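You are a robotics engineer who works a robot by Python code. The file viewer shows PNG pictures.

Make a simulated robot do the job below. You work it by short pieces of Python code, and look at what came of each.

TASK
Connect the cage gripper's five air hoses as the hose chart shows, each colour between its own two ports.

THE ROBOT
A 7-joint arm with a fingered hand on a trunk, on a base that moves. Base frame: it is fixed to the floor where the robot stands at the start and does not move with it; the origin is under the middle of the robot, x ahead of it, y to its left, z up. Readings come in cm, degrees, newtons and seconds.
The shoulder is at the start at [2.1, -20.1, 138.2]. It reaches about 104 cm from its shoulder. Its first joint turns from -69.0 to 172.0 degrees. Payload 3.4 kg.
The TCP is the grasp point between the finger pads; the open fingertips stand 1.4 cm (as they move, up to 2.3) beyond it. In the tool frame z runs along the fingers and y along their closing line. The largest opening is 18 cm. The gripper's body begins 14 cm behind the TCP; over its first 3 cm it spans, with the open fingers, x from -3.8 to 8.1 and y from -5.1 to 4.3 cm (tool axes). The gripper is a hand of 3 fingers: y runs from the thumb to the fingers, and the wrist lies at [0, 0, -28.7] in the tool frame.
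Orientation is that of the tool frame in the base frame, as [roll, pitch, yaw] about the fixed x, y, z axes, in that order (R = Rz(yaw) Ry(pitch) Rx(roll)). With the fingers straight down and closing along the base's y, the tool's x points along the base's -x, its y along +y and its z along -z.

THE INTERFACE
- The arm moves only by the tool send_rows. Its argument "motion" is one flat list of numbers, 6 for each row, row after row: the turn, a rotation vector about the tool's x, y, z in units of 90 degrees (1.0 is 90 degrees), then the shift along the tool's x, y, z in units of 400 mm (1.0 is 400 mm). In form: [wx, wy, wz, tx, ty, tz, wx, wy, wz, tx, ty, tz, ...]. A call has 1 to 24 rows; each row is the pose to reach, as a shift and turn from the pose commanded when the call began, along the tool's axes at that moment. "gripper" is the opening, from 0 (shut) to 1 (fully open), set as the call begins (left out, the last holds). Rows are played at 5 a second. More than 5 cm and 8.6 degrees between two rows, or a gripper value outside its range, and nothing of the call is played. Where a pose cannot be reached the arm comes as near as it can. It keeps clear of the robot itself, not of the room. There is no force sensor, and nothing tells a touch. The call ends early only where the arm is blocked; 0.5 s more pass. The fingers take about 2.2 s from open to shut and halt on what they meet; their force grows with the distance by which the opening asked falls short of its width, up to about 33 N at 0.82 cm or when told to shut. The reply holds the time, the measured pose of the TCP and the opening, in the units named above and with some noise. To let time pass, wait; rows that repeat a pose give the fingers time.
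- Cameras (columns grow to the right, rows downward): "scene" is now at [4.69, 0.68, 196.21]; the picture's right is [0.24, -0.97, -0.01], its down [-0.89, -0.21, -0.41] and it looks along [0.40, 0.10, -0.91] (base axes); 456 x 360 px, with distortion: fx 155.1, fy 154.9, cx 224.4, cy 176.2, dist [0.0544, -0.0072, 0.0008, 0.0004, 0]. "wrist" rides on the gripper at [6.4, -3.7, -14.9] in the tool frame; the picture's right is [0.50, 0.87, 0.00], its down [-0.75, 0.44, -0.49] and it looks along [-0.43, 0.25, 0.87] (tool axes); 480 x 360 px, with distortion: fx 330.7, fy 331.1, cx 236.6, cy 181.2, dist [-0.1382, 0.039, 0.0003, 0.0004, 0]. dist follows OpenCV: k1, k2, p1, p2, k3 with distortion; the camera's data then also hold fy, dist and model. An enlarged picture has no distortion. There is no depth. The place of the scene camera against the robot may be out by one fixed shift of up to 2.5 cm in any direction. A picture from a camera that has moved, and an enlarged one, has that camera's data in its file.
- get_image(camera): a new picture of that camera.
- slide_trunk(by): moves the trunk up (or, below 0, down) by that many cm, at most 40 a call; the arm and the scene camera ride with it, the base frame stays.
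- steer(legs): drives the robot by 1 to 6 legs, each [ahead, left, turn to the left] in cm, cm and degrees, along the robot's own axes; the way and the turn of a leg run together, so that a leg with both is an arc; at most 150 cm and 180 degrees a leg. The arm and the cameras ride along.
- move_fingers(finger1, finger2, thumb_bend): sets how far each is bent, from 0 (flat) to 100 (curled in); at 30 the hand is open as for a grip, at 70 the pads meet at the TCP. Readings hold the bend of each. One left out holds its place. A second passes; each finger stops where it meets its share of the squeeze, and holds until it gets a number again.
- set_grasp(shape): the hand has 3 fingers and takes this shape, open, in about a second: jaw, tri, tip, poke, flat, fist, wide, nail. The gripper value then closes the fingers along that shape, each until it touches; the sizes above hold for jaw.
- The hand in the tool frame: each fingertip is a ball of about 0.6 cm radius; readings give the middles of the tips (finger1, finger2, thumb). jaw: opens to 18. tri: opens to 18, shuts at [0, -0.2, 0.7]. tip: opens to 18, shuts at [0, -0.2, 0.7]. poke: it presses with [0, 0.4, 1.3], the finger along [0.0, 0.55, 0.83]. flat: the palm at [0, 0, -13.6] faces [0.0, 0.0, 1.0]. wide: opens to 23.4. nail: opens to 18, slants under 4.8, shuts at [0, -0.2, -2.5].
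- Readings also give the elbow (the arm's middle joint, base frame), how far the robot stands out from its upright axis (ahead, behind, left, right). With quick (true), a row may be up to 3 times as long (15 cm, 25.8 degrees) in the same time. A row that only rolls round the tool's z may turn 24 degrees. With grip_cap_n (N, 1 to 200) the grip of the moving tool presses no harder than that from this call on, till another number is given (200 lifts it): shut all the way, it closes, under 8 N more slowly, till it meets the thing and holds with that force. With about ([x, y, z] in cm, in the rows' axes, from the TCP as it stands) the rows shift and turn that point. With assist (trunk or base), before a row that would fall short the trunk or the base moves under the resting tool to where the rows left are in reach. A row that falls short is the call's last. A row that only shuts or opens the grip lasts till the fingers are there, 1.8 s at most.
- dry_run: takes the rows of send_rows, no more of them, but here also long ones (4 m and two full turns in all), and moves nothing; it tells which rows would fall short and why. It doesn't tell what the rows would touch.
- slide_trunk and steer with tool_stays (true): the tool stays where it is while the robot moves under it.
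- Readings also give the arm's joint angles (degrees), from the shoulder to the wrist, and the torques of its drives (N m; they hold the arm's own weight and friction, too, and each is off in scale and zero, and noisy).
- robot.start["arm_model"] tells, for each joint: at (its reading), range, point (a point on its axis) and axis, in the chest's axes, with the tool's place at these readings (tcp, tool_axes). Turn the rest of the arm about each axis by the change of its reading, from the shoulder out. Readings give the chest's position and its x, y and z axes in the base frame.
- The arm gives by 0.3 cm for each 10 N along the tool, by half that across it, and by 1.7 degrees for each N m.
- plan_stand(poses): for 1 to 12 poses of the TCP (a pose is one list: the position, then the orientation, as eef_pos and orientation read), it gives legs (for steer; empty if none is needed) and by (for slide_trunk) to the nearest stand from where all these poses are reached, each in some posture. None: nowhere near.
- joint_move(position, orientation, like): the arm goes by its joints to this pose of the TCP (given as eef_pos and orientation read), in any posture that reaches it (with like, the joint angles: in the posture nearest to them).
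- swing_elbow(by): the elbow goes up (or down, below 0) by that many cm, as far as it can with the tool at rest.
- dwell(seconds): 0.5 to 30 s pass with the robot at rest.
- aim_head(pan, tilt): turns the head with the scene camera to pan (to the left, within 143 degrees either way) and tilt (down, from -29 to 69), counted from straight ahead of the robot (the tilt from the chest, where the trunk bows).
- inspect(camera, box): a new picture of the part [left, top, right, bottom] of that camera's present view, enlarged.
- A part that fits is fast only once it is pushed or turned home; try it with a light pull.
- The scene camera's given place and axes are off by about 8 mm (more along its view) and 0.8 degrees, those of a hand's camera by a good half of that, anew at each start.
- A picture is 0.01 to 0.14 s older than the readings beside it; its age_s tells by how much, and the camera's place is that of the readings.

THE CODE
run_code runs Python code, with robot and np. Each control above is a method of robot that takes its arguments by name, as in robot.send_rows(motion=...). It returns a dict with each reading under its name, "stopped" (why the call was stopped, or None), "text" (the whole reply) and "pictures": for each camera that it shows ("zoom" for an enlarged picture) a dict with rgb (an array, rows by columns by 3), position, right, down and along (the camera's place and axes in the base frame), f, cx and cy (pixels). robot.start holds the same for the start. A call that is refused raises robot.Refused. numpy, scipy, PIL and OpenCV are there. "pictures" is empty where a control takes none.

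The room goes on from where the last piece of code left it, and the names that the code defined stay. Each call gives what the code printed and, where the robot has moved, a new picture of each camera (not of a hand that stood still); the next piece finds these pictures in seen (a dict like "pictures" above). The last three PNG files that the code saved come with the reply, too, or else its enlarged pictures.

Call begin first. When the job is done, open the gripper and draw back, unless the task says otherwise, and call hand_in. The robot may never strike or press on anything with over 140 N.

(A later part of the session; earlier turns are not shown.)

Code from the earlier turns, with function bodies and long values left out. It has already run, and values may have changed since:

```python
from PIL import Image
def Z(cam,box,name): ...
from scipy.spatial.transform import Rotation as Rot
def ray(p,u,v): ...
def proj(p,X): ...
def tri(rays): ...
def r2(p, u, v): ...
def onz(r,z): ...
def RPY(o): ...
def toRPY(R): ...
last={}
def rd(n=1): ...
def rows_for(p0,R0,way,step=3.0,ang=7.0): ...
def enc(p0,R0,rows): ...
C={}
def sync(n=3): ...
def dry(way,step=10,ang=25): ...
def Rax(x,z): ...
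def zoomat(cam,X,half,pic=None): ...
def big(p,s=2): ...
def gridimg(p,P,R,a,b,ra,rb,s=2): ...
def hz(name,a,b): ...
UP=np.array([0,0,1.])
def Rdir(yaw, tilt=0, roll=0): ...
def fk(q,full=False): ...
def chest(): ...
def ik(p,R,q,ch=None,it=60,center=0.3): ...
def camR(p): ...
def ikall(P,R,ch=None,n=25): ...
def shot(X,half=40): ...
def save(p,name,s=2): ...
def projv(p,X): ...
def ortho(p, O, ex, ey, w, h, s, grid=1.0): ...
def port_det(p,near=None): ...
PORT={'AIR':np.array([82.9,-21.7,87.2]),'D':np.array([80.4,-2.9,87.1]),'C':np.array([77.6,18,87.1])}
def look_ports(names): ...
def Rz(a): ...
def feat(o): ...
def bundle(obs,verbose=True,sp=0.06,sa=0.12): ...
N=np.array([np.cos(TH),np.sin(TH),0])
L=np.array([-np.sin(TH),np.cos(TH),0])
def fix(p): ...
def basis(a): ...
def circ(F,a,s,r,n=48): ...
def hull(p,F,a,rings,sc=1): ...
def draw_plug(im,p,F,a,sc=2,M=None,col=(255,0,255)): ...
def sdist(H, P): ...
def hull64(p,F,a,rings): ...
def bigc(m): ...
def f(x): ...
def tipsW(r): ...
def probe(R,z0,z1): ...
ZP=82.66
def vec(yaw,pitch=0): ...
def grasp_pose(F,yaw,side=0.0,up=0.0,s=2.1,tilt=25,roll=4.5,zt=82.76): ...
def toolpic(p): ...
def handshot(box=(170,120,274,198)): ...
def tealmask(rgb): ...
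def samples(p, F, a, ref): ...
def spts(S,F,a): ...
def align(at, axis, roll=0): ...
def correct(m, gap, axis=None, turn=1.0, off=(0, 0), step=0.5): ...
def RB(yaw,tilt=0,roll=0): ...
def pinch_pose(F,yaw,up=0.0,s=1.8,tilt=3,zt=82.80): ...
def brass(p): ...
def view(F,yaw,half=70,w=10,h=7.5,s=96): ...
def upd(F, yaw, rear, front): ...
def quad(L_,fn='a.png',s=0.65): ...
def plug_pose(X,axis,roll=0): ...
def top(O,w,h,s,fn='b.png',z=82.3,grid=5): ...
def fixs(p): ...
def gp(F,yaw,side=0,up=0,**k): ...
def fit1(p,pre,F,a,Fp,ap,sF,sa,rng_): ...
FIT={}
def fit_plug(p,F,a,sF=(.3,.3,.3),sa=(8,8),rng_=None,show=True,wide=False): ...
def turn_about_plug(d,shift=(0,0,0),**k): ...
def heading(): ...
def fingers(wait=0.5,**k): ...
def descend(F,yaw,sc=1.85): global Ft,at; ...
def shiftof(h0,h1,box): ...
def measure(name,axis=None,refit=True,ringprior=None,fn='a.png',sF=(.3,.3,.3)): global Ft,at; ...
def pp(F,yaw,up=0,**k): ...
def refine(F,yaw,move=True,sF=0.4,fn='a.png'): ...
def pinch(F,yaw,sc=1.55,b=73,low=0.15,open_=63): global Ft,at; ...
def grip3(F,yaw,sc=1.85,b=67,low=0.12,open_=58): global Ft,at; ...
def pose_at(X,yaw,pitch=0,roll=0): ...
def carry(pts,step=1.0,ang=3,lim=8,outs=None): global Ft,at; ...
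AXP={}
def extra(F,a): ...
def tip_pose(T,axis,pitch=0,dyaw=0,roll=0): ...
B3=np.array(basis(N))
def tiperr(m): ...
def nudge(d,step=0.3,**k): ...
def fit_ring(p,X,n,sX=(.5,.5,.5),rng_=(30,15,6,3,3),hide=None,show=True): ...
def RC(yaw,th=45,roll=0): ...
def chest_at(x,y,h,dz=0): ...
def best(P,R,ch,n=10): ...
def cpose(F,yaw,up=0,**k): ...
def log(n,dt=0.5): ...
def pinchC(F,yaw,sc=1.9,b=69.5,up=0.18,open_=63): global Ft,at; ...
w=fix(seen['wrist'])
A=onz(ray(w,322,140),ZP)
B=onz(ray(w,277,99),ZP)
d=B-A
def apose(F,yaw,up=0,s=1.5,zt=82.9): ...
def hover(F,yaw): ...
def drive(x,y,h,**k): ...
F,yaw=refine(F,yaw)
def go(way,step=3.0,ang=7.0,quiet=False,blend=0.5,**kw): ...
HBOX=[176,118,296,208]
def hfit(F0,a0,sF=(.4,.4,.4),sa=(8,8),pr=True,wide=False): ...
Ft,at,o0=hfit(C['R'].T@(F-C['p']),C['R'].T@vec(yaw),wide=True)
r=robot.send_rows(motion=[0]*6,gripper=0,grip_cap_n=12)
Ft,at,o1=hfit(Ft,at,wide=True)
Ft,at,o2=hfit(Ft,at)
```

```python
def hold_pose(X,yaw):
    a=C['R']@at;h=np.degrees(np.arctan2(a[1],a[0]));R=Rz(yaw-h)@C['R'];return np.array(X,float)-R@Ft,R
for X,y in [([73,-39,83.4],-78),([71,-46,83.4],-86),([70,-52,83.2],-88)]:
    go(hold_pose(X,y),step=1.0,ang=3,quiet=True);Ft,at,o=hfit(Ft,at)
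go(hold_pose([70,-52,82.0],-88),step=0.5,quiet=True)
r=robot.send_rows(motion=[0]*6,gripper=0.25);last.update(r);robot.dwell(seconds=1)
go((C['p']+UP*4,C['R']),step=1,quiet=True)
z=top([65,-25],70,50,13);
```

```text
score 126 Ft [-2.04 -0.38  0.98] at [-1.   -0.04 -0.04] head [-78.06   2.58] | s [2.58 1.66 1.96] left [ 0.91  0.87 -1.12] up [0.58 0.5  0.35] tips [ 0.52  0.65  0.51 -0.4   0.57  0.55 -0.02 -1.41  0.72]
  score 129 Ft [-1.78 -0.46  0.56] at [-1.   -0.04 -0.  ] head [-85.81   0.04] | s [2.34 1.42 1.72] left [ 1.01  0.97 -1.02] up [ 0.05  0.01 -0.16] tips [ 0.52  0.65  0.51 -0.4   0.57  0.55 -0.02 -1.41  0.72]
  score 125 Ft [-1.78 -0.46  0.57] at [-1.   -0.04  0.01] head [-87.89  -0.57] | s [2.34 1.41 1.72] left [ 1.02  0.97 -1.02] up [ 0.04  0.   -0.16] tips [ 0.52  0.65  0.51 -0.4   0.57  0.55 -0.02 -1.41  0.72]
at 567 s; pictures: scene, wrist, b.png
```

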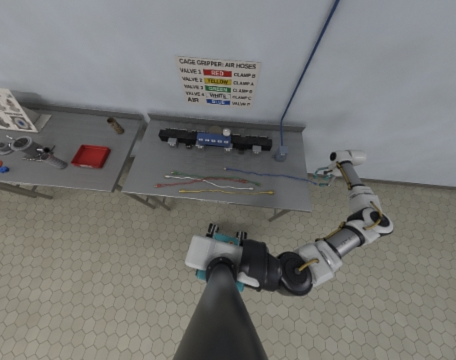

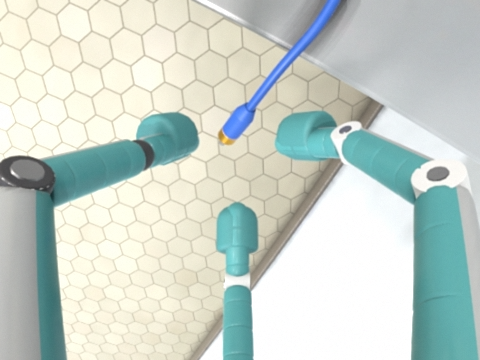

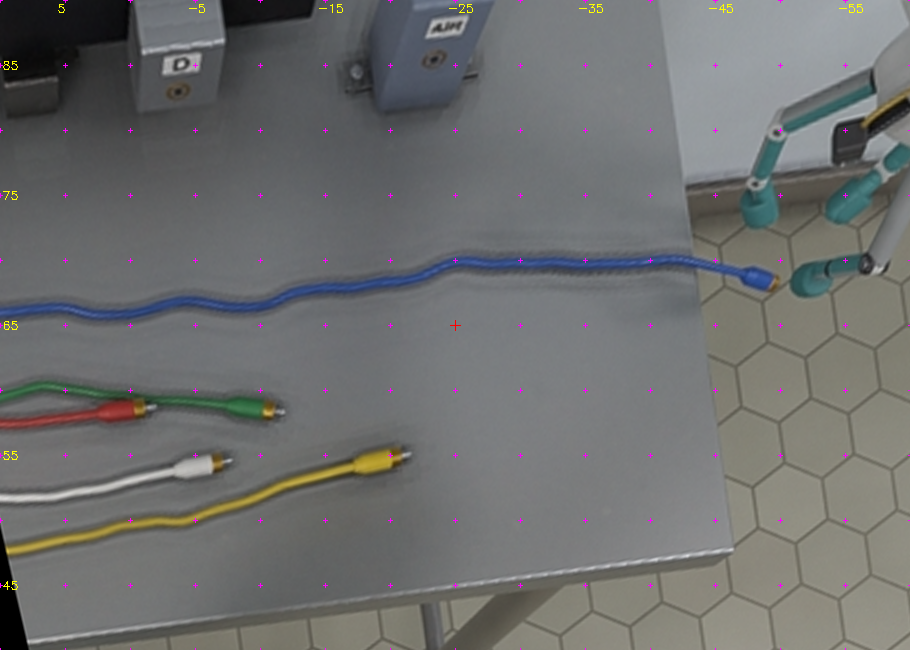

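```python
w=fix(seen['wrist']);sc=fixs(seen['scene'])
def airfit(F,a,sF=1.0,half=56):
    robot.dwell(seconds=0.5);v=fix(shot(np.array(F)-np.array(a)*1.5,half))
    F1,a1,out=fit_plug(v,F,a,sF=(sF,)*3,sa=(15,15),wide=True)
    print('F',F1,'head',np.degrees([np.arctan2(a1[1],a1[0]),np.arcsin(a1[2])]));return F1,a1,out,v
def from_px(p,rear,front,width=None,zr=None,pitch=0):
    A=onz(ray(p,*rear),zr);o,d=ray(p,*front)
    t=np.linspace(5,150,5000);X=o+t[:,None]*d;e=np.abs(np.linalg.norm(X-A,axis=1)-3.55)+0.02*np.abs(np.degrees(np.arcsin((X[:,2]-A[2])/np.linalg.norm(X-A,axis=1)))-pitch)
    B=X[np.argmin(e)];a=(B-A)/np.linalg.norm(B-A);return A+a*3.55,a
for zr in (81.5,81,80.5,80):
    F,a=from_px(w,(250,106),(226,137),zr=zr,pitch=-25);print(zr,F,a,proj(z,F),proj(z,F-3.55*a))
print(proj(z,np.array([68.4,-49.5,82.3])),proj(z,np.array([69,-47,82.3])))
F,a=from_px(w,(250,106),(226,137),zr=81,pitch=-25)
F,a,o1,v1=airfit(F,a);Image.fromarray(o1).save('a.png')
```

```text
81.5 [ 70.19 -50.9   79.79] [ 0.07 -0.87 -0.48] [355.25 169.31] [342.33 163.22]
81 [ 70.27 -51.05  79.36] [ 0.06 -0.88 -0.46] [354.83 169.95] [341.53 163.9 ]
80.5 [ 70.36 -51.19  78.93] [ 0.06 -0.89 -0.44] [354.4  170.57] [340.74 164.58]
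80 [ 70.44 -51.34  78.5 ] [ 0.06 -0.9  -0.42] [353.97 171.19] [339.95 165.25]
[354.53 171.55] [339.9  165.37]
fit: n 193 inl 182 score 224 sd [0.01 0.02 0.06] [0.12 0.27]
F [ 70.41 -51.18  78.84] head [-85.92 -29.09]
at 567 s; pictures: scene, wrist, a.png
```

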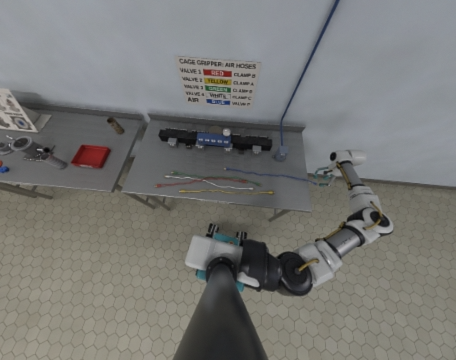

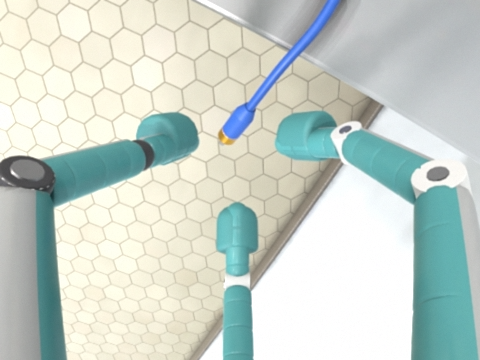

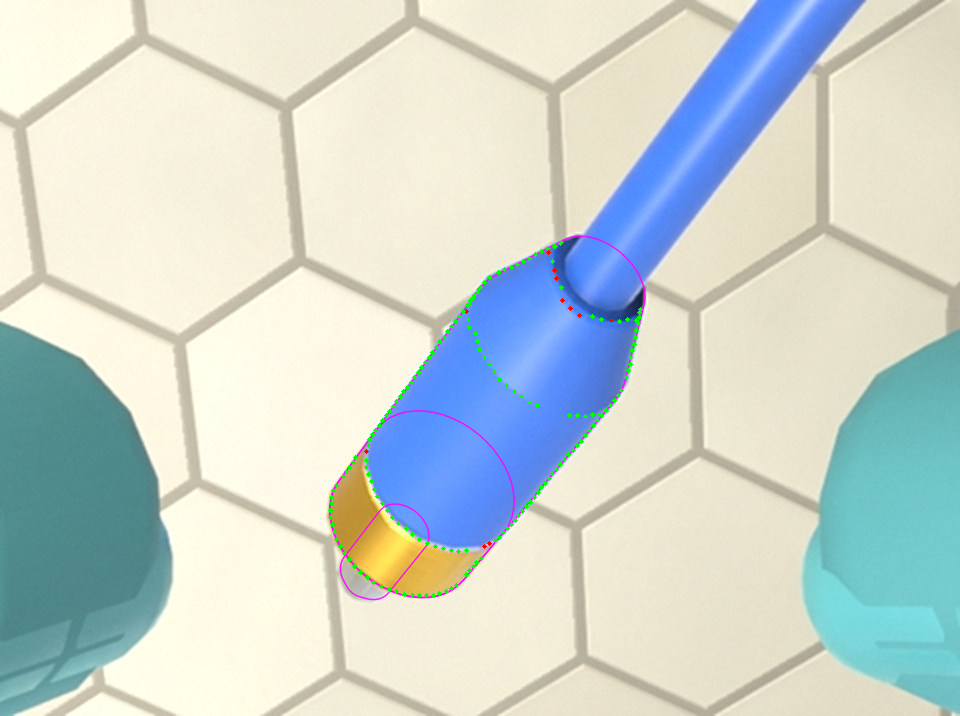

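```python
TZ=82.15
EDGE_R=(np.array([47.7,-46.4,0]),)   # front right corner
def table_dist(X):
    d=np.atleast_2d(X)-np.array([47.7,-46.4,0]);n=d@N;l=d@L;z=d[:,2]
    q=np.c_[np.maximum(-n,n-72),np.maximum(-l,l-131),np.maximum(z-TZ,TZ-3.5-z)]
    return np.linalg.norm(np.maximum(q,0),axis=1)+np.minimum(q.max(1),0)
def hand_pts(r):
    out=[]
    for az,th in((30,0),(150,0),(270,1)):
        u=np.array([np.cos(np.radians(az)),np.sin(np.radians(az)),0]);k=r-1.3
        J=[(r,0.75),(r+(1.85 if th else 3.0)-0.15*k,-2.65 if th else -2.3),((5.55 if th else 6.1)+0.5*k,-7.1),(2.8,-14)]
        for (a,b),rad in zip(zip(J[:-1],J[1:]),(0.68,0.8,0.85)):
            for t in np.linspace(0,1,8): out.append(np.r_[u*(a[0]+(b[0]-a[0])*t)+[0,0,a[1]+(b[1]-a[1])*t],rad])
    out+=[[0,0,z_,4.6] for z_ in(-17,-20,-24,-29)]+[[7,-4,-16.5,2.2]]
    return np.array(out)
def clear(P,R,r):
    H=hand_pts(r);return (table_dist(P+H[:,:3]@R.T)-H[:,3]).min()
def chuck_at(beta,phi):
    b,p=np.radians([beta,phi]);return np.array([-np.sin(b)*np.cos(p),-np.sin(b)*np.sin(p),np.cos(b)])
def frameR(at_,dn_t,aw,roll=0):
    # rotation taking at_ to aw, with the tool's side dn_t pointing down
    f=lambda a,d:(lambda e:np.column_stack([a,e,np.cross(a,e)]))((d-a*(a@d))/np.linalg.norm(d-a*(a@d)))
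    aw=np.array(aw,float)/np.linalg.norm(aw)
    return Rot.from_rotvec(aw*np.radians(roll)).as_matrix()@f(aw,-UP)@f(at_,dn_t).T
def chuck_pose(F,a,beta=35,phi=95,s=1.9,up=0,roll=0):
    at_=chuck_at(beta,phi);R=frameR(at_,np.array([np.cos(np.radians(phi)),np.sin(np.radians(phi)),0]),a,roll)
    upv=np.array(basis(a))[2];upv=Rot.from_rotvec(np.array(a)*np.radians(roll)).as_matrix()@upv
    return np.array(F)-a*s+upv*up-R@np.array([0,0,0.75]),R
for beta in (25,30,35,40):
    print(beta,[round(clear(*chuck_pose(F,a,beta,phi),2.2),2) for phi in (80,90,100,110)])
P,R=chuck_pose(F,a,35,92,up=4);print(best(P,R,chest()));print(dry([(C['p']+UP*3,C['R']),(P+UP*2,R),(P,R)]))
```

```text
25 [np.float64(-0.75), np.float64(-0.2), np.float64(-0.6), np.float64(-1.15)]
30 [np.float64(-0.52), np.float64(0.25), np.float64(-0.04), np.float64(-0.58)]
35 [np.float64(-0.02), np.float64(0.72), np.float64(0.47), np.float64(-0.27)]
40 [np.float64(0.45), np.float64(1.2), np.float64(0.97), np.float64(0.28)]
[([80, 50, -97, 55, -114, 75, 96], 40, 123), ([68, 52, -86, 76, 55, -83, -66], 32, 119), ([55, -8, 62, 77, 117, 77, 28], 15, 107)]
every row is in reach
fingertips at the last pose, as now bent (base frame): [[67.9, -50.3, 82.7], [72.8, -49.8, 82.7], [70.7, -54.0, 84.6]]
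at 567 s; pictures: scene, wrist
```

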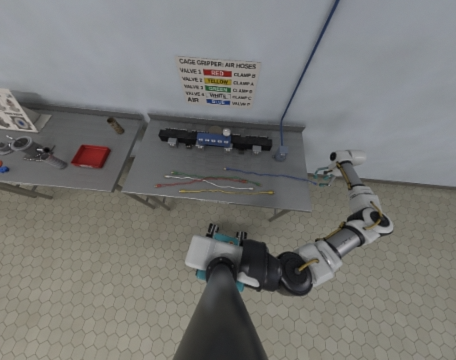

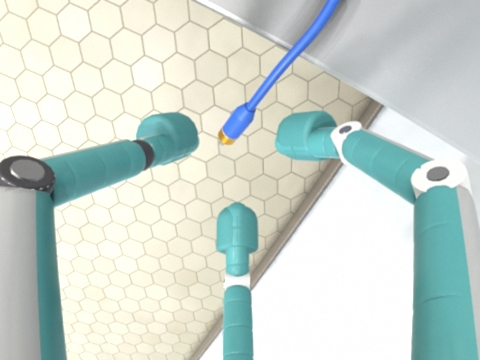

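```python
P,R=chuck_pose(F,a,35,92,up=4)
go([(C['p']+UP*3,C['R']),(P+UP*2,R)],gripper=0.2,quiet=True);go((P,R))
F2,a2,o1,v2=airfit(F,a)
X,e=tri([(v['position'],(Fi-ai*1.6-v['position'])/np.linalg.norm(Fi-ai*1.6-v['position'])) for v,Fi,ai in((v1,F,a),(v2,F2,a2))]);print(X,e,F-a*1.6,F2-a2*1.6)
a=(a+a2)/np.linalg.norm(a+a2);F=(F+F2)/2
go(chuck_pose(F,a,35,92,up=2),step=1,quiet=True)
HBOX=[184,110,304,200]
Ft,at,o2=hfit(C['R'].T@(F-C['p']),C['R'].T@a,wide=True)
quad([o1,o2])
```

```text
at [70.46, -51.25, 84.01] err [ 0.06 -0.11  0.07] [ 0.13 -0.36 -0.09] w 3.47 q [80.3, 52.9, -105.9, 78.8, 63.3, -76.7, -60.3]
fit: n 157 inl 147 score 177 sd [0.02 0.01 0.05] [0.17 0.36]
F [ 70.35 -51.22  79.02] head [-86.2  -29.08]
[ 70.35 -49.83  79.48] [0.014907671867964531, 0.014907671867934602] [ 70.31 -49.79  79.62] [ 70.26 -49.83  79.8 ]
  score 220 Ft [-0.    0.42  3.5 ] at [ 0.01 -0.56  0.83] head [-85.27 -29.8 ] | s [2.77 2.63 0.7 ] left [-2.14  1.97  0.1 ] up [0.95 0.78 3.91] tips [ 2.14  1.24  0.69 -1.97  1.21  0.87 -0.01 -2.42  0.71]
at 573 s; pictures: scene, wrist, a.png
```

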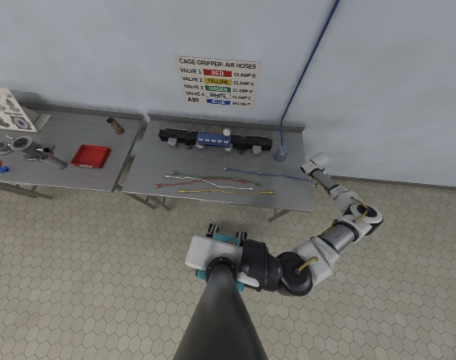

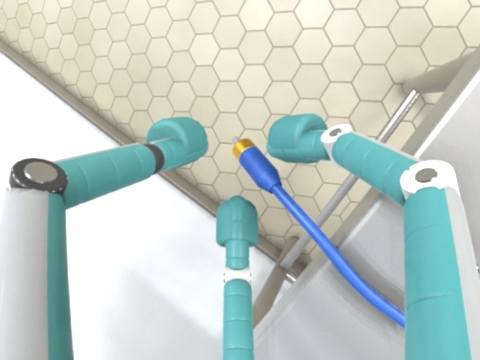

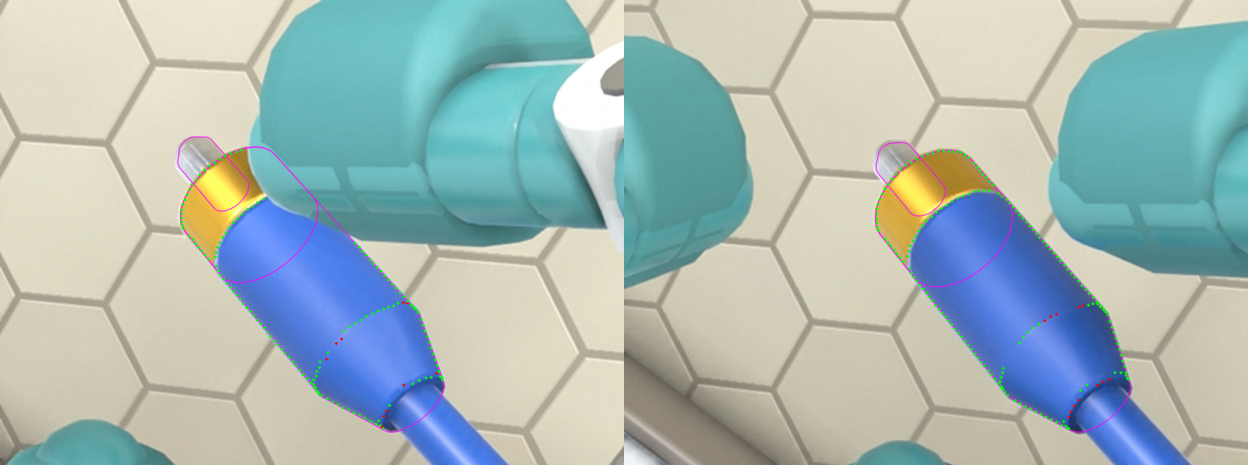

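```python
def centre(s=1.85,step=0.5):
    global Ft
    d=Ft-(np.array([0,0,0.75])+at*s);go((C['p']+C['R']@d,C['R']),step=step,quiet=True);Ft=Ft-d;return d
centre();robot.dwell(seconds=0.5);Ft,at,o0=hfit(Ft,at);print(centre())
r=robot.send_rows(motion=[0]*6,gripper=0,grip_cap_n=12);print(r['bend'],r['fingertips']);log(6)
Ft,at,o1=hfit(Ft,at,wide=True)
quad([o0,o1])
```

```text
score 222 Ft [ 0.03 -1.03  2.19] at [ 0.   -0.56  0.83] head [-85.01 -30.32] | s [2.5  2.35 0.46] left [-2.14  1.97  0.08] up [-1.   -1.17  1.98] tips [ 2.14  1.24  0.69 -1.97  1.21  0.87 -0.01 -2.42  0.71]
[ 0.03  0.   -0.1 ]
[68.0, 68.0, 68.0] [[0.98, 0.44, 0.78], [-1.04, 0.49, 0.74], [0.01, -1.02, 0.54]]
   t 577.6 [68.0, 68.0, 68.0] [[0.99, 0.63, 0.7], [-1.04, 0.49, 0.74], [-0.02, -0.91, 0.59]]
   t 579.2 [68.0, 68.0, 68.0] [[0.99, 0.63, 0.7], [-1.03, 0.54, 0.62], [-0.02, -0.91, 0.59]]
   t 580.2 [68.0, 68.0, 68.0] [[0.98, 0.67, 0.61], [-1.03, 0.54, 0.62], [-0.02, -0.91, 0.59]]
  score 100 Ft [ 0.03 -0.55  2.43] at [ 0.03 -0.45  0.89] head [-86.9  -37.08] | s [2.15 2.13 1.48] left [-1.02  0.99  0.06] up [-0.21 -0.19  1.16] tips [ 0.98  0.67  0.61 -1.03  0.54  0.62 -0.02 -0.91  0.59]
at 580 s; pictures: scene, wrist, a.png
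```

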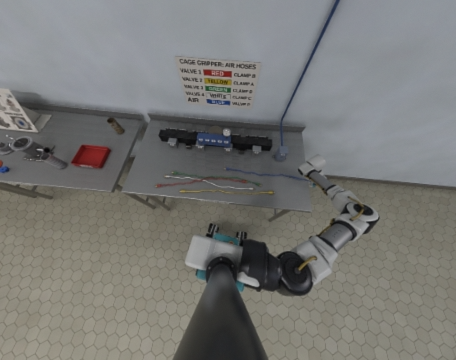

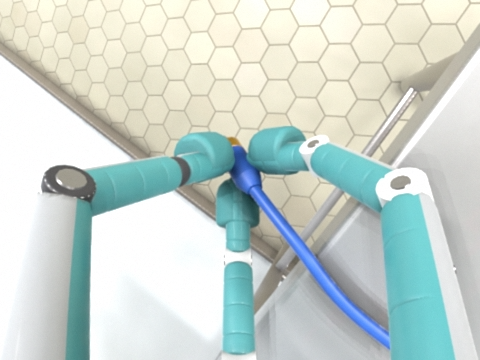

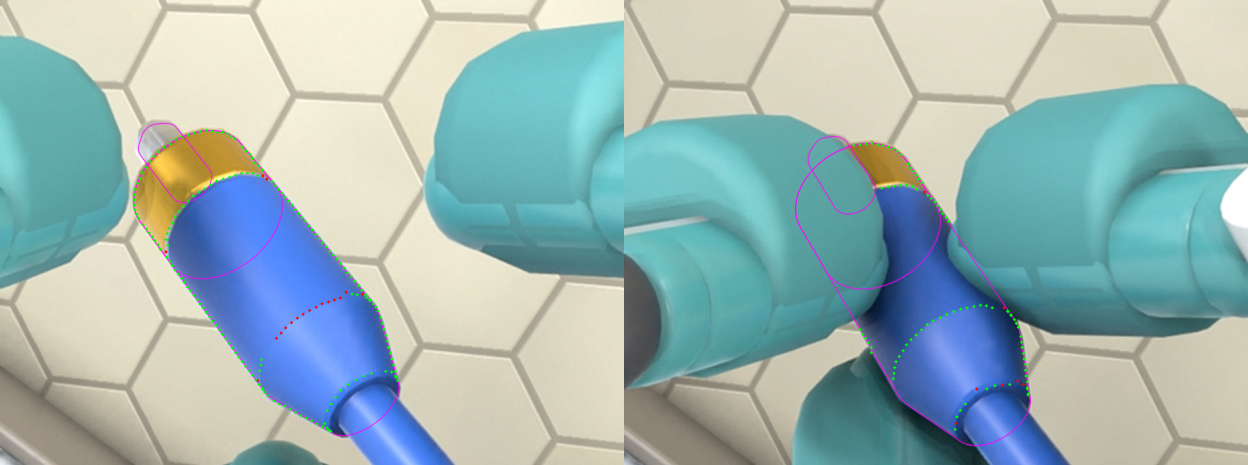

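```python
DN=np.array([0,1.,0])
def plug_pose(X,axis,roll=0):
    R=frameR(at,DN,axis,roll);return np.array(X,float)-R@Ft,R
def extra(F,a):
    if not AXP: return np.zeros(3)
    d=np.array(last['fingertips'])-F;r=np.linalg.norm(np.cross(d,a),axis=1)
    return (r-r.mean())/0.05
AXP.update(on=1)
def carry(pts,step=1.2,ang=3.5,lim=15,outs=None):
    global Ft,at
    for X,y in pts:
        P,R=pose_at(X,*np.atleast_1d(y))
        if clear(P,R,1.2)<0.5: print('too near the table',X);return False
        go((P,R),step=step,ang=ang,quiet=True);r=robot.dwell(seconds=1);last.update(r)
        F1,a1,o=hfit(Ft,at,wide=True)
        if outs is not None: outs.append(o)
        if FIT['score']<45: print('LOST?');return False
        da=np.degrees(np.arccos(a1@at));Ft,at=F1,a1
        if da>lim: print('turned in the hand');return False
    return True
print(dry([pose_at([70,-50,86],-86,-15),pose_at([69,-45,86],-75,-5),pose_at([69,-39,86],-55,0),pose_at([72,-28,86.5],-12),pose_at([75,-23.3,87],8),pose_at(PORT['AIR'],8)]))
outs=[]
ok=carry([([70,-51,84],(-86,-20)),([69,-46,86],(-75,-5)),([69,-39,86],-55),([70,-33,86],-35),([72,-28,86.5],-12),([75,-23.3,87.3],8)],outs=outs)
quad(outs,s=0.5);top([65,0],90,50,10);
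```

```text
every row is in reach
fingertips at the last pose, as now bent (base frame): [[79.7, -23.4, 87.1], [79.5, -21.4, 87.2], [80.2, -22.3, 88.5]]
  score 98 Ft [ 0.05 -0.52  2.38] at [ 0.02 -0.43  0.9 ] head [-85.28 -21.8 ] | s [2.1  2.07 1.46] left [-0.96  1.05  0.03] up [-0.34 -0.19  1.12] tips [ 0.98  0.67  0.61 -1.03  0.54  0.62 -0.02 -0.91  0.59]
  score 106 Ft [ 0.07 -0.47  2.4 ] at [ 0.02 -0.4   0.92] head [-75.17  -6.79] | s [2.07 2.01 1.42] left [-0.95  0.98 -0.04] up [-0.35 -0.24  1.07] tips [ 0.98  0.67  0.61 -0.94  0.55  0.67  0.08 -0.89  0.67]
  score 107 Ft [ 0.1  -0.46  2.34] at [ 0.02 -0.38  0.93] head [-55.08  -1.07] | s [2.01 1.98 1.38] left [-0.92  0.89 -0.02] up [-0.4  -0.33  1.03] tips [ 0.98  0.67  0.61 -0.83  0.6   0.65  0.08 -0.89  0.67]
  score 112 Ft [ 0.1  -0.41  2.38] at [ 0.03 -0.36  0.93] head [-35.46  -0.96] | s [2.02 2.02 1.42] left [-0.94  0.91 -0.03] up [-0.37 -0.4   1.07] tips [ 0.98  0.67  0.61 -0.87  0.69  0.67  0.08 -0.89  0.67]
  score 112 Ft [ 0.13 -0.36  2.41] at [ 0.04 -0.33  0.94] head [-12.82  -1.85] | s [1.95 2.04 1.47] left [-0.95  0.91 -0.03] up [-0.42 -0.4   1.08] tips [ 1.    0.69  0.67 -0.87  0.69  0.67  0.08 -0.89  0.67]
  score 108 Ft [ 0.14 -0.35  2.4 ] at [ 0.04 -0.31  0.95] head [ 8.15 -1.27] | s [1.93 2.01 1.48] left [-0.94  0.93 -0.02] up [-0.46 -0.42  1.06] tips [ 1.    0.69  0.67 -0.87  0.69  0.67  0.08 -0.89  0.67]
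at 597 s; pictures: scene, wrist, a.png, b.png
```

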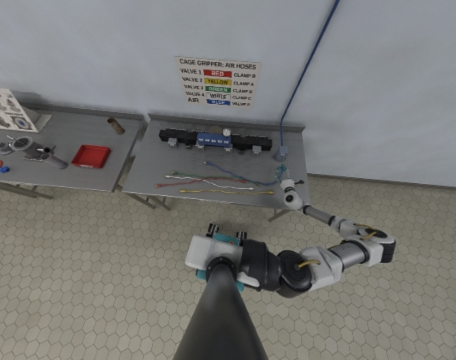

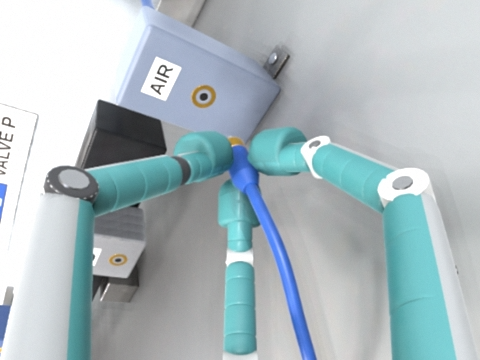

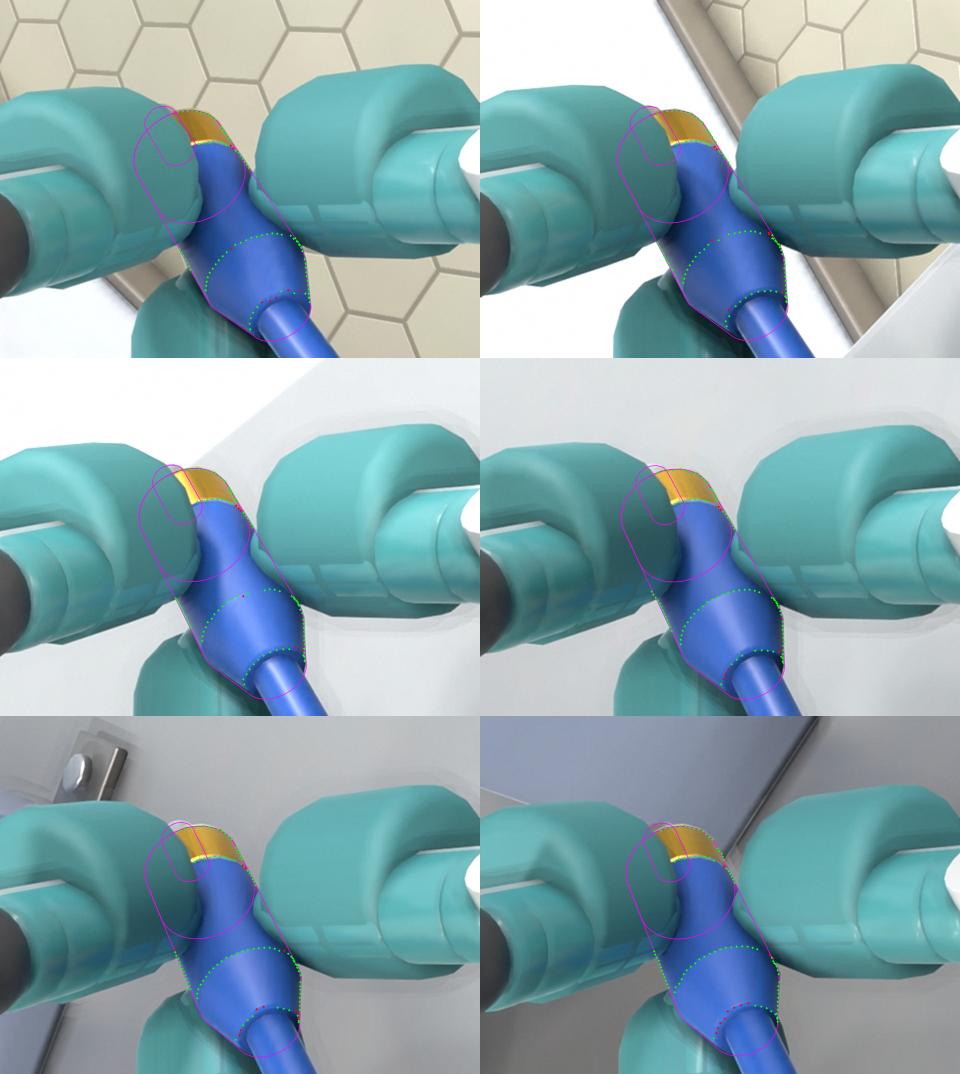

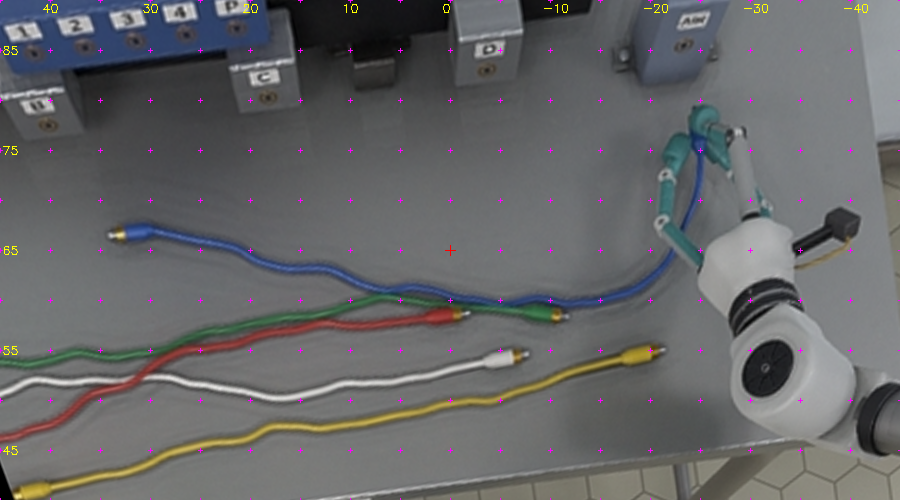

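```python
def correct(m,gap,axis=None,turn=1.0,off=(0,0),step=0.5):
    axis=N if axis is None else axis
    B=np.array(basis(axis));aw=B.T@m['aw'];ax=np.cross(aw,axis)
    R=Rot.from_rotvec(ax*turn).as_matrix()@C['R']
    Fw=C['p']+C['R']@Ft+B.T@(m['d']-[gap,-off[0],-off[1]])
    return go((Fw-R@Ft,R),step=step,ang=2,quiet=True)
m=measure('AIR');correct(m,5);m=measure('AIR',fn='b.png');correct(m,3.5);m=measure('AIR')
```

```text
fit: n 100 inl 90 score 108 sd [0.02 0.01 0.04] [0.14 0.23]
  plug moved in hand [ 0.  0. -0.] [-0.01  0.03  0.01] tips [[1.0, 0.69, 0.67], [-0.87, 0.69, 0.67], [0.08, -0.89, 0.67]]
ring: n 144 inl 144 med 0.25 sd [0.01 0.   0.04]
  port - collar (ahead,left,up): ring [6.77 0.23 0.12]  by map [6.89 0.33 0.28]  plug dir (left,up) deg [-0.27 -1.44]  port seen at [ 81.64 -22.18  87.35]
fit: n 100 inl 91 score 107 sd [0.02 0.01 0.04] [0.14 0.23]
  plug moved in hand [-0.01  0.    0.02] [ 0.12  0.01 -0.  ] tips [[0.99, 0.75, 0.62], [-0.87, 0.69, 0.67], [0.08, -0.89, 0.67]]
ring: n 144 inl 144 med 0.25 sd [0.01 0.   0.03]
  port - collar (ahead,left,up): ring [ 4.98 -0.08  0.02]  by map [ 4.95 -0.08  0.08]  plug dir (left,up) deg [0.03 0.27]  port seen at [ 81.78 -22.06  87.44]
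fit: n 101 inl 91 score 107 sd [0.02 0.01 0.04] [0.14 0.23]
  plug moved in hand [0. 0. 0.] [0.06 0.11 0.03] tips [[0.99, 0.75, 0.62], [-0.87, 0.69, 0.67], [0.08, -0.89, 0.67]]
ring: n 144 inl 144 med 0.25 sd [0.01 0.   0.03]
  port - collar (ahead,left,up): ring [ 3.53 -0.05 -0.03]  by map [ 3.41 -0.08  0.08]  plug dir (left,up) deg [-0.05  0.02]  port seen at [ 81.86 -22.02  87.39]
at 601 s; pictures: scene, wrist, b.png, a.png
```

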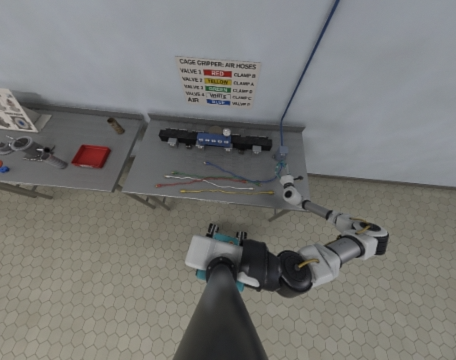

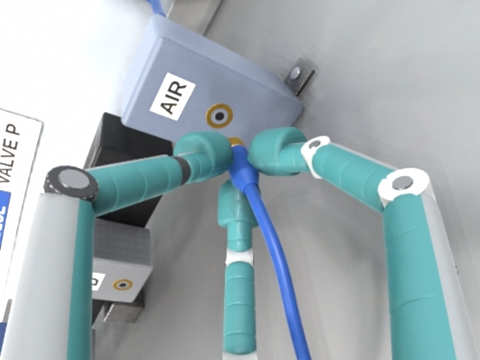

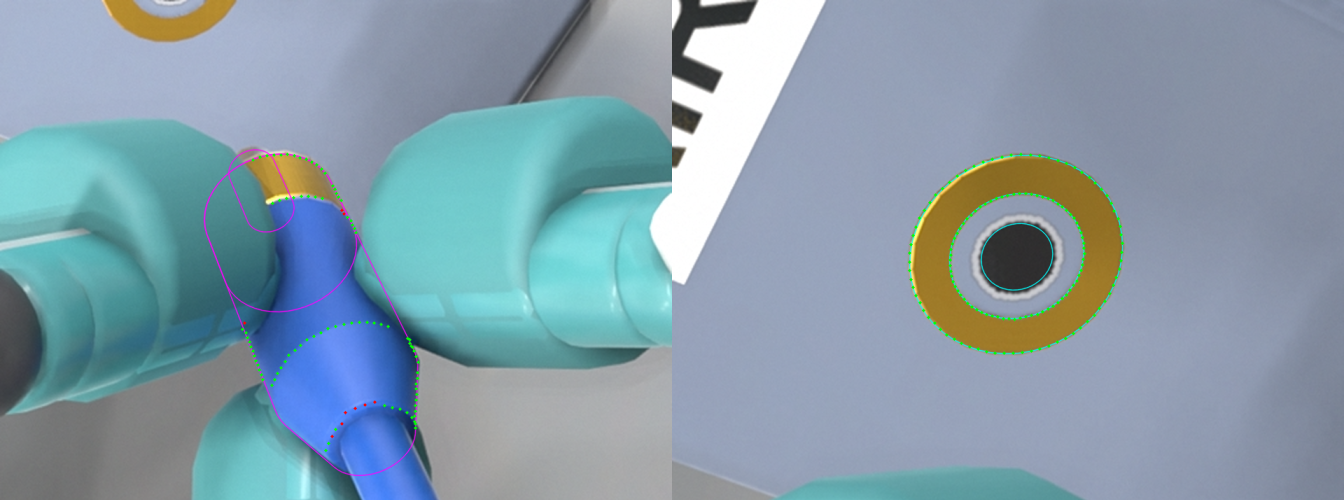

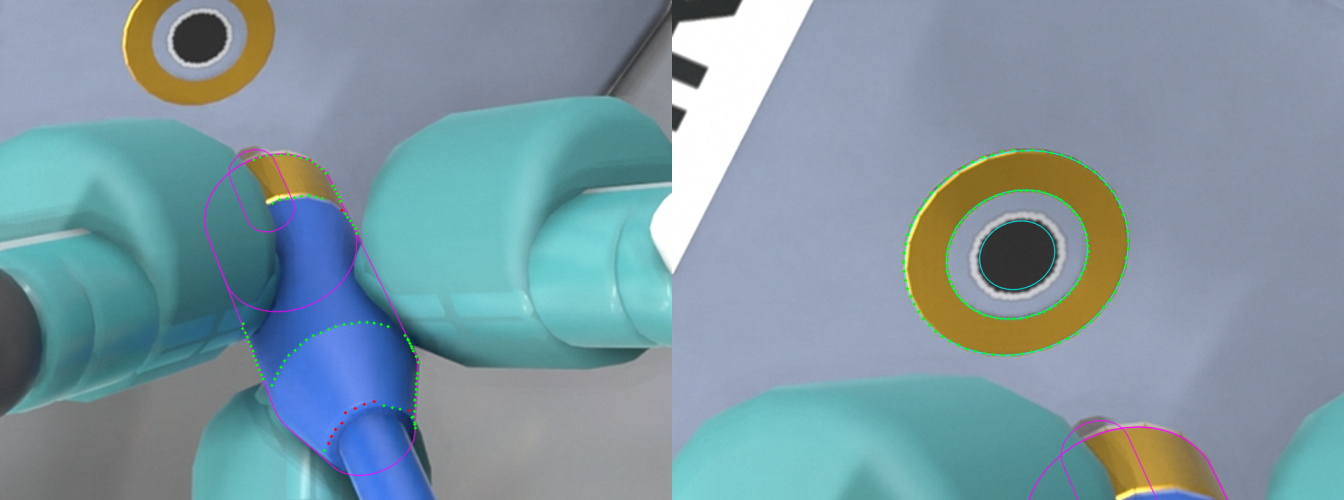

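```python
def nudge(d,step=0.3,**k): return go((C['p']+B3.T@np.array(d,float),C['R']),step=step,quiet=True,blend=0,**k)
def force(t0):
    # end force that best explains the change of the joint torques (base frame -> ahead,left,up)
    cp,cR=chest();p,_,pts,axs=fk(last['joint angles'],True);J=np.cross(axs,p-pts)/100
    wt=np.array([1/.6,1/.6,1/.4,1/.4,1/.2,1/.2,1/.2])
    f=np.linalg.lstsq(J*wt[:,None],(np.array(last['joint torques'])-t0)*wt,rcond=None)[0];return B3@(cR@f)
correct(m,1.4);m=measure('AIR',fn='b.png');e=tiperr(m);print(e)
NB=[196,108,276,168]
nudge([0.25,e[1],e[2]]);last.update(robot.dwell(seconds=0.5));seq=[handshot(NB)];t0=np.array(last['joint torques'])
for i in range(3):
    nudge([0.25,0,0]);last.update(robot.dwell(seconds=0.5));seq.append(handshot(NB));print(last['fingertips'],force(t0),B3@(np.array(last['eef_pos'])-C['p']))
quad([h['rgb'] for h in seq],s=1.2)
```

```text
fit: n 98 inl 84 score 98 sd [0.02 0.01 0.04] [0.15 0.24]
  plug moved in hand [-0.    0.    0.01] [-0.37 -0.28 -0.08] tips [[0.99, 0.75, 0.71], [-0.87, 0.69, 0.67], [0.08, -0.89, 0.67]]
ring: n 63 inl 63 med 0.25 sd [0.03 0.01 0.08]
  port - collar (ahead,left,up): ring [ 1.14 -0.03  0.14]  by map [1.34 0.15 0.07]  plug dir (left,up) deg [0.34 0.37]  port seen at [ 81.57 -22.27  87.58]
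[ 0.22 -0.03  0.14]
[[1.01, 0.7, 0.76], [-0.87, 0.69, 0.67], [0.08, -0.89, 0.67]] [ 1.57 -0.53  0.76] [-0.16  0.08 -0.07]
[[1.01, 0.7, 0.76], [-0.87, 0.69, 0.67], [0.08, -0.89, 0.67]] [4.24 0.03 0.54] [-0.22 -0.02  0.06]
[[1.01, 0.7, 0.76], [-0.87, 0.69, 0.67], [0.08, -0.89, 0.67]] [ 6.77  0.   -0.11] [-0.31 -0.14  0.03]
at 607 s; pictures: scene, wrist, b.png, a.png
```

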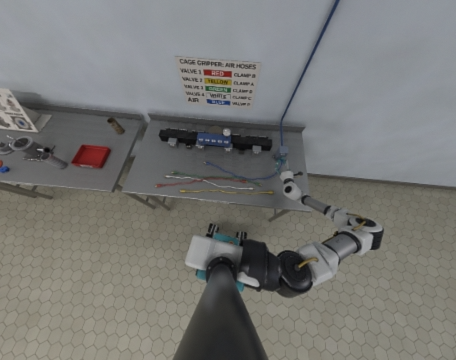

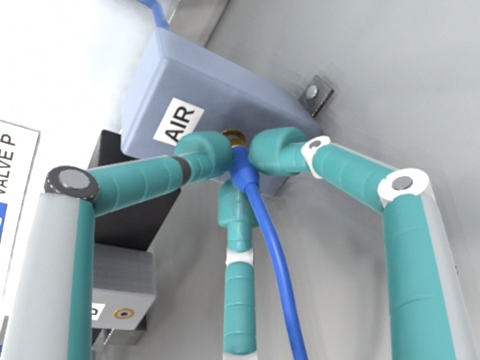

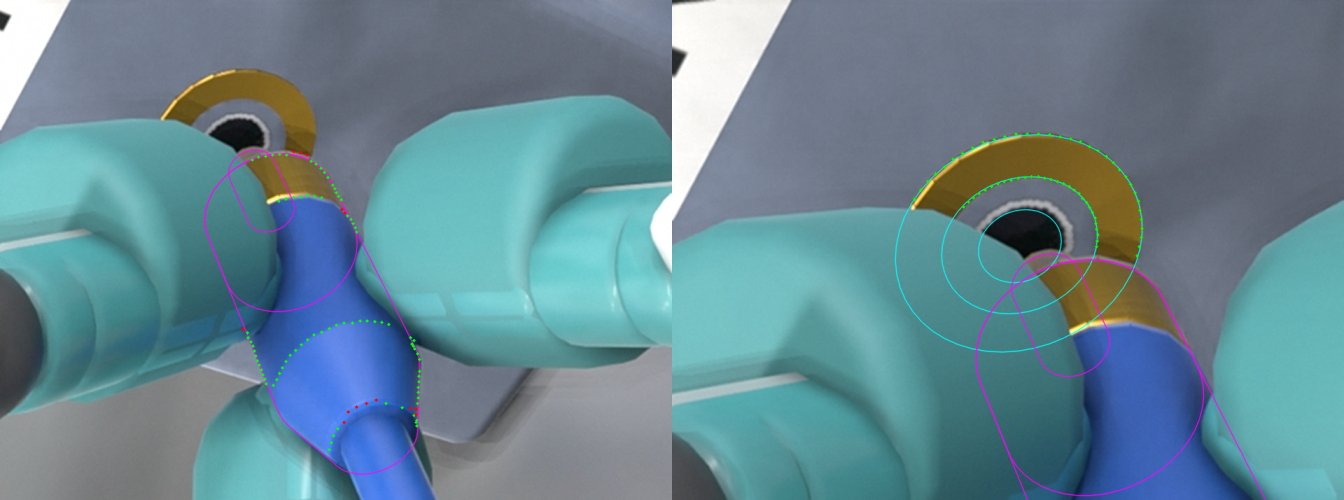

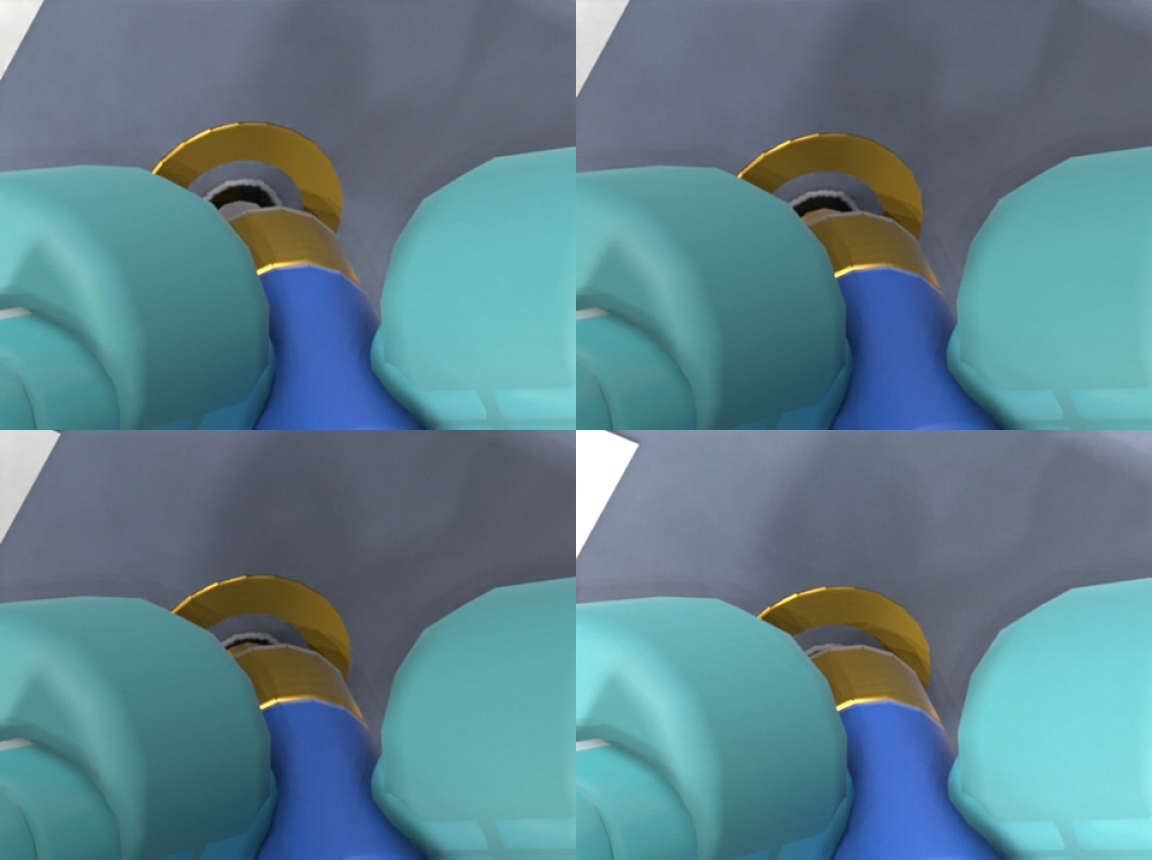

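```python
seq=[]
for i in range(4):
    nudge([0.2,0,0]);last.update(robot.dwell(seconds=0.5));seq.append(handshot(NB));f=force(t0);print(last['fingertips'],f,B3@(np.array(last['eef_pos'])-C['p']),'collar gap by reading',(PORT['AIR']-np.array(last['eef_pos'])-RPY(last['orientation'])@Ft)@N)
    if f[0]>20: break
quad([h['rgb'] for h in seq],s=1.2)
```

```text
[[1.02, 0.84, 0.66], [-0.87, 0.69, 0.67], [0.08, -0.89, 0.67]] [ 8.66 -0.24 -0.21] [-0.41  0.1   0.04] collar gap by reading 0.7505085354547709
[[1.02, 0.84, 0.66], [-0.87, 0.69, 0.67], [-0.02, -0.94, 0.6]] [11.18  0.35 -0.68] [-0.4   0.1   0.02] collar gap by reading 0.5383766589529623
[[1.02, 0.84, 0.66], [-0.89, 0.72, 0.56], [-0.01, -0.83, 0.56]] [14.49  0.08 -1.57] [-0.61  0.11 -0.02] collar gap by reading 0.5468481319249898
[[1.02, 0.84, 0.66], [-0.98, 0.73, 0.72], [-0.01, -0.83, 0.56]] [10.65 -0.36 -0.91] [-0.4   0.15 -0.01] collar gap by reading 0.13667474619131784
at 611 s; pictures: scene, wrist, a.png
```

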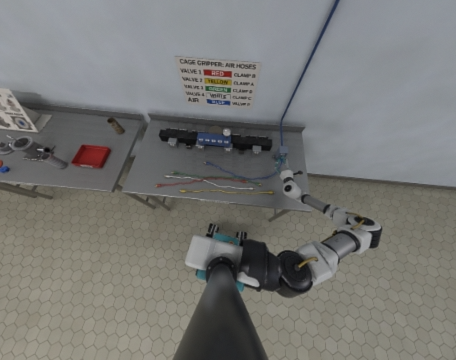

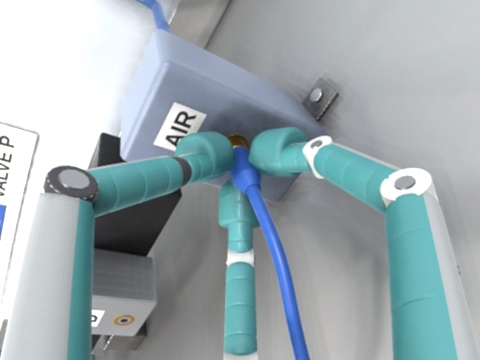

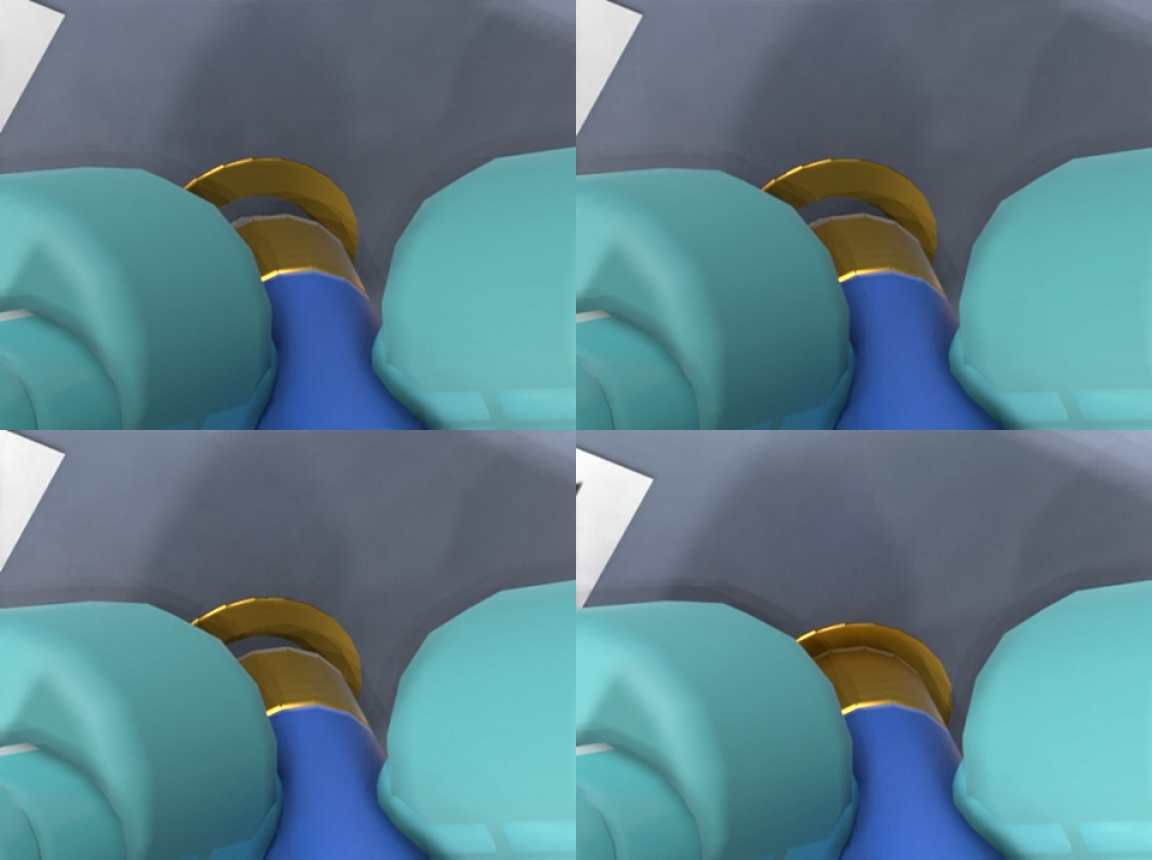

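```python
def st(tag):
    last.update(robot.dwell(seconds=0.5));f=force(t0);print(tag,f,'lag',B3@(np.array(last['eef_pos'])-C['p']),last['fingertips']);return f
seq=[]
nudge([0.2,0,0]);st('push');seq.append(handshot(NB))
nudge([-0.65,0,0]);st('neutral');seq.append(handshot(NB))
nudge([-0.25,0,0]);st('pull');seq.append(handshot(NB))
nudge([0.2,0,0]);st('neutral')
r=robot.send_rows(motion=[0]*6,gripper=0.17);last.update(r);last.update(robot.dwell(seconds=1));seq.append(handshot(NB));print(last['fingertips'])
quad([h['rgb'] for h in seq],s=1.2)
```

```text
push [12.42 -1.22 -1.16] lag [-0.51  0.02 -0.03] [[1.02, 0.84, 0.66], [-0.98, 0.73, 0.72], [-0.01, -0.83, 0.56]]
neutral [ 2.23 -1.08  1.27] lag [-0.05  0.03 -0.02] [[1.01, 0.78, 0.73], [-0.98, 0.73, 0.72], [-0.03, -0.83, 0.59]]
pull [-3.15 -1.65  1.86] lag [ 0.15 -0.    0.04] [[1.06, 0.77, 0.68], [-0.98, 0.73, 0.72], [-0.02, -0.83, 0.7]]
neutral [ 0.34 -1.79  1.07] lag [-0.04 -0.01  0.04] [[1.06, 0.77, 0.68], [-0.98, 0.73, 0.72], [-0.02, -0.83, 0.7]]
[[1.8, 1.14, 0.65], [-1.81, 1.14, 0.72], [-0.06, -2.16, 0.7]]
at 618 s; pictures: scene, wrist, a.png
```

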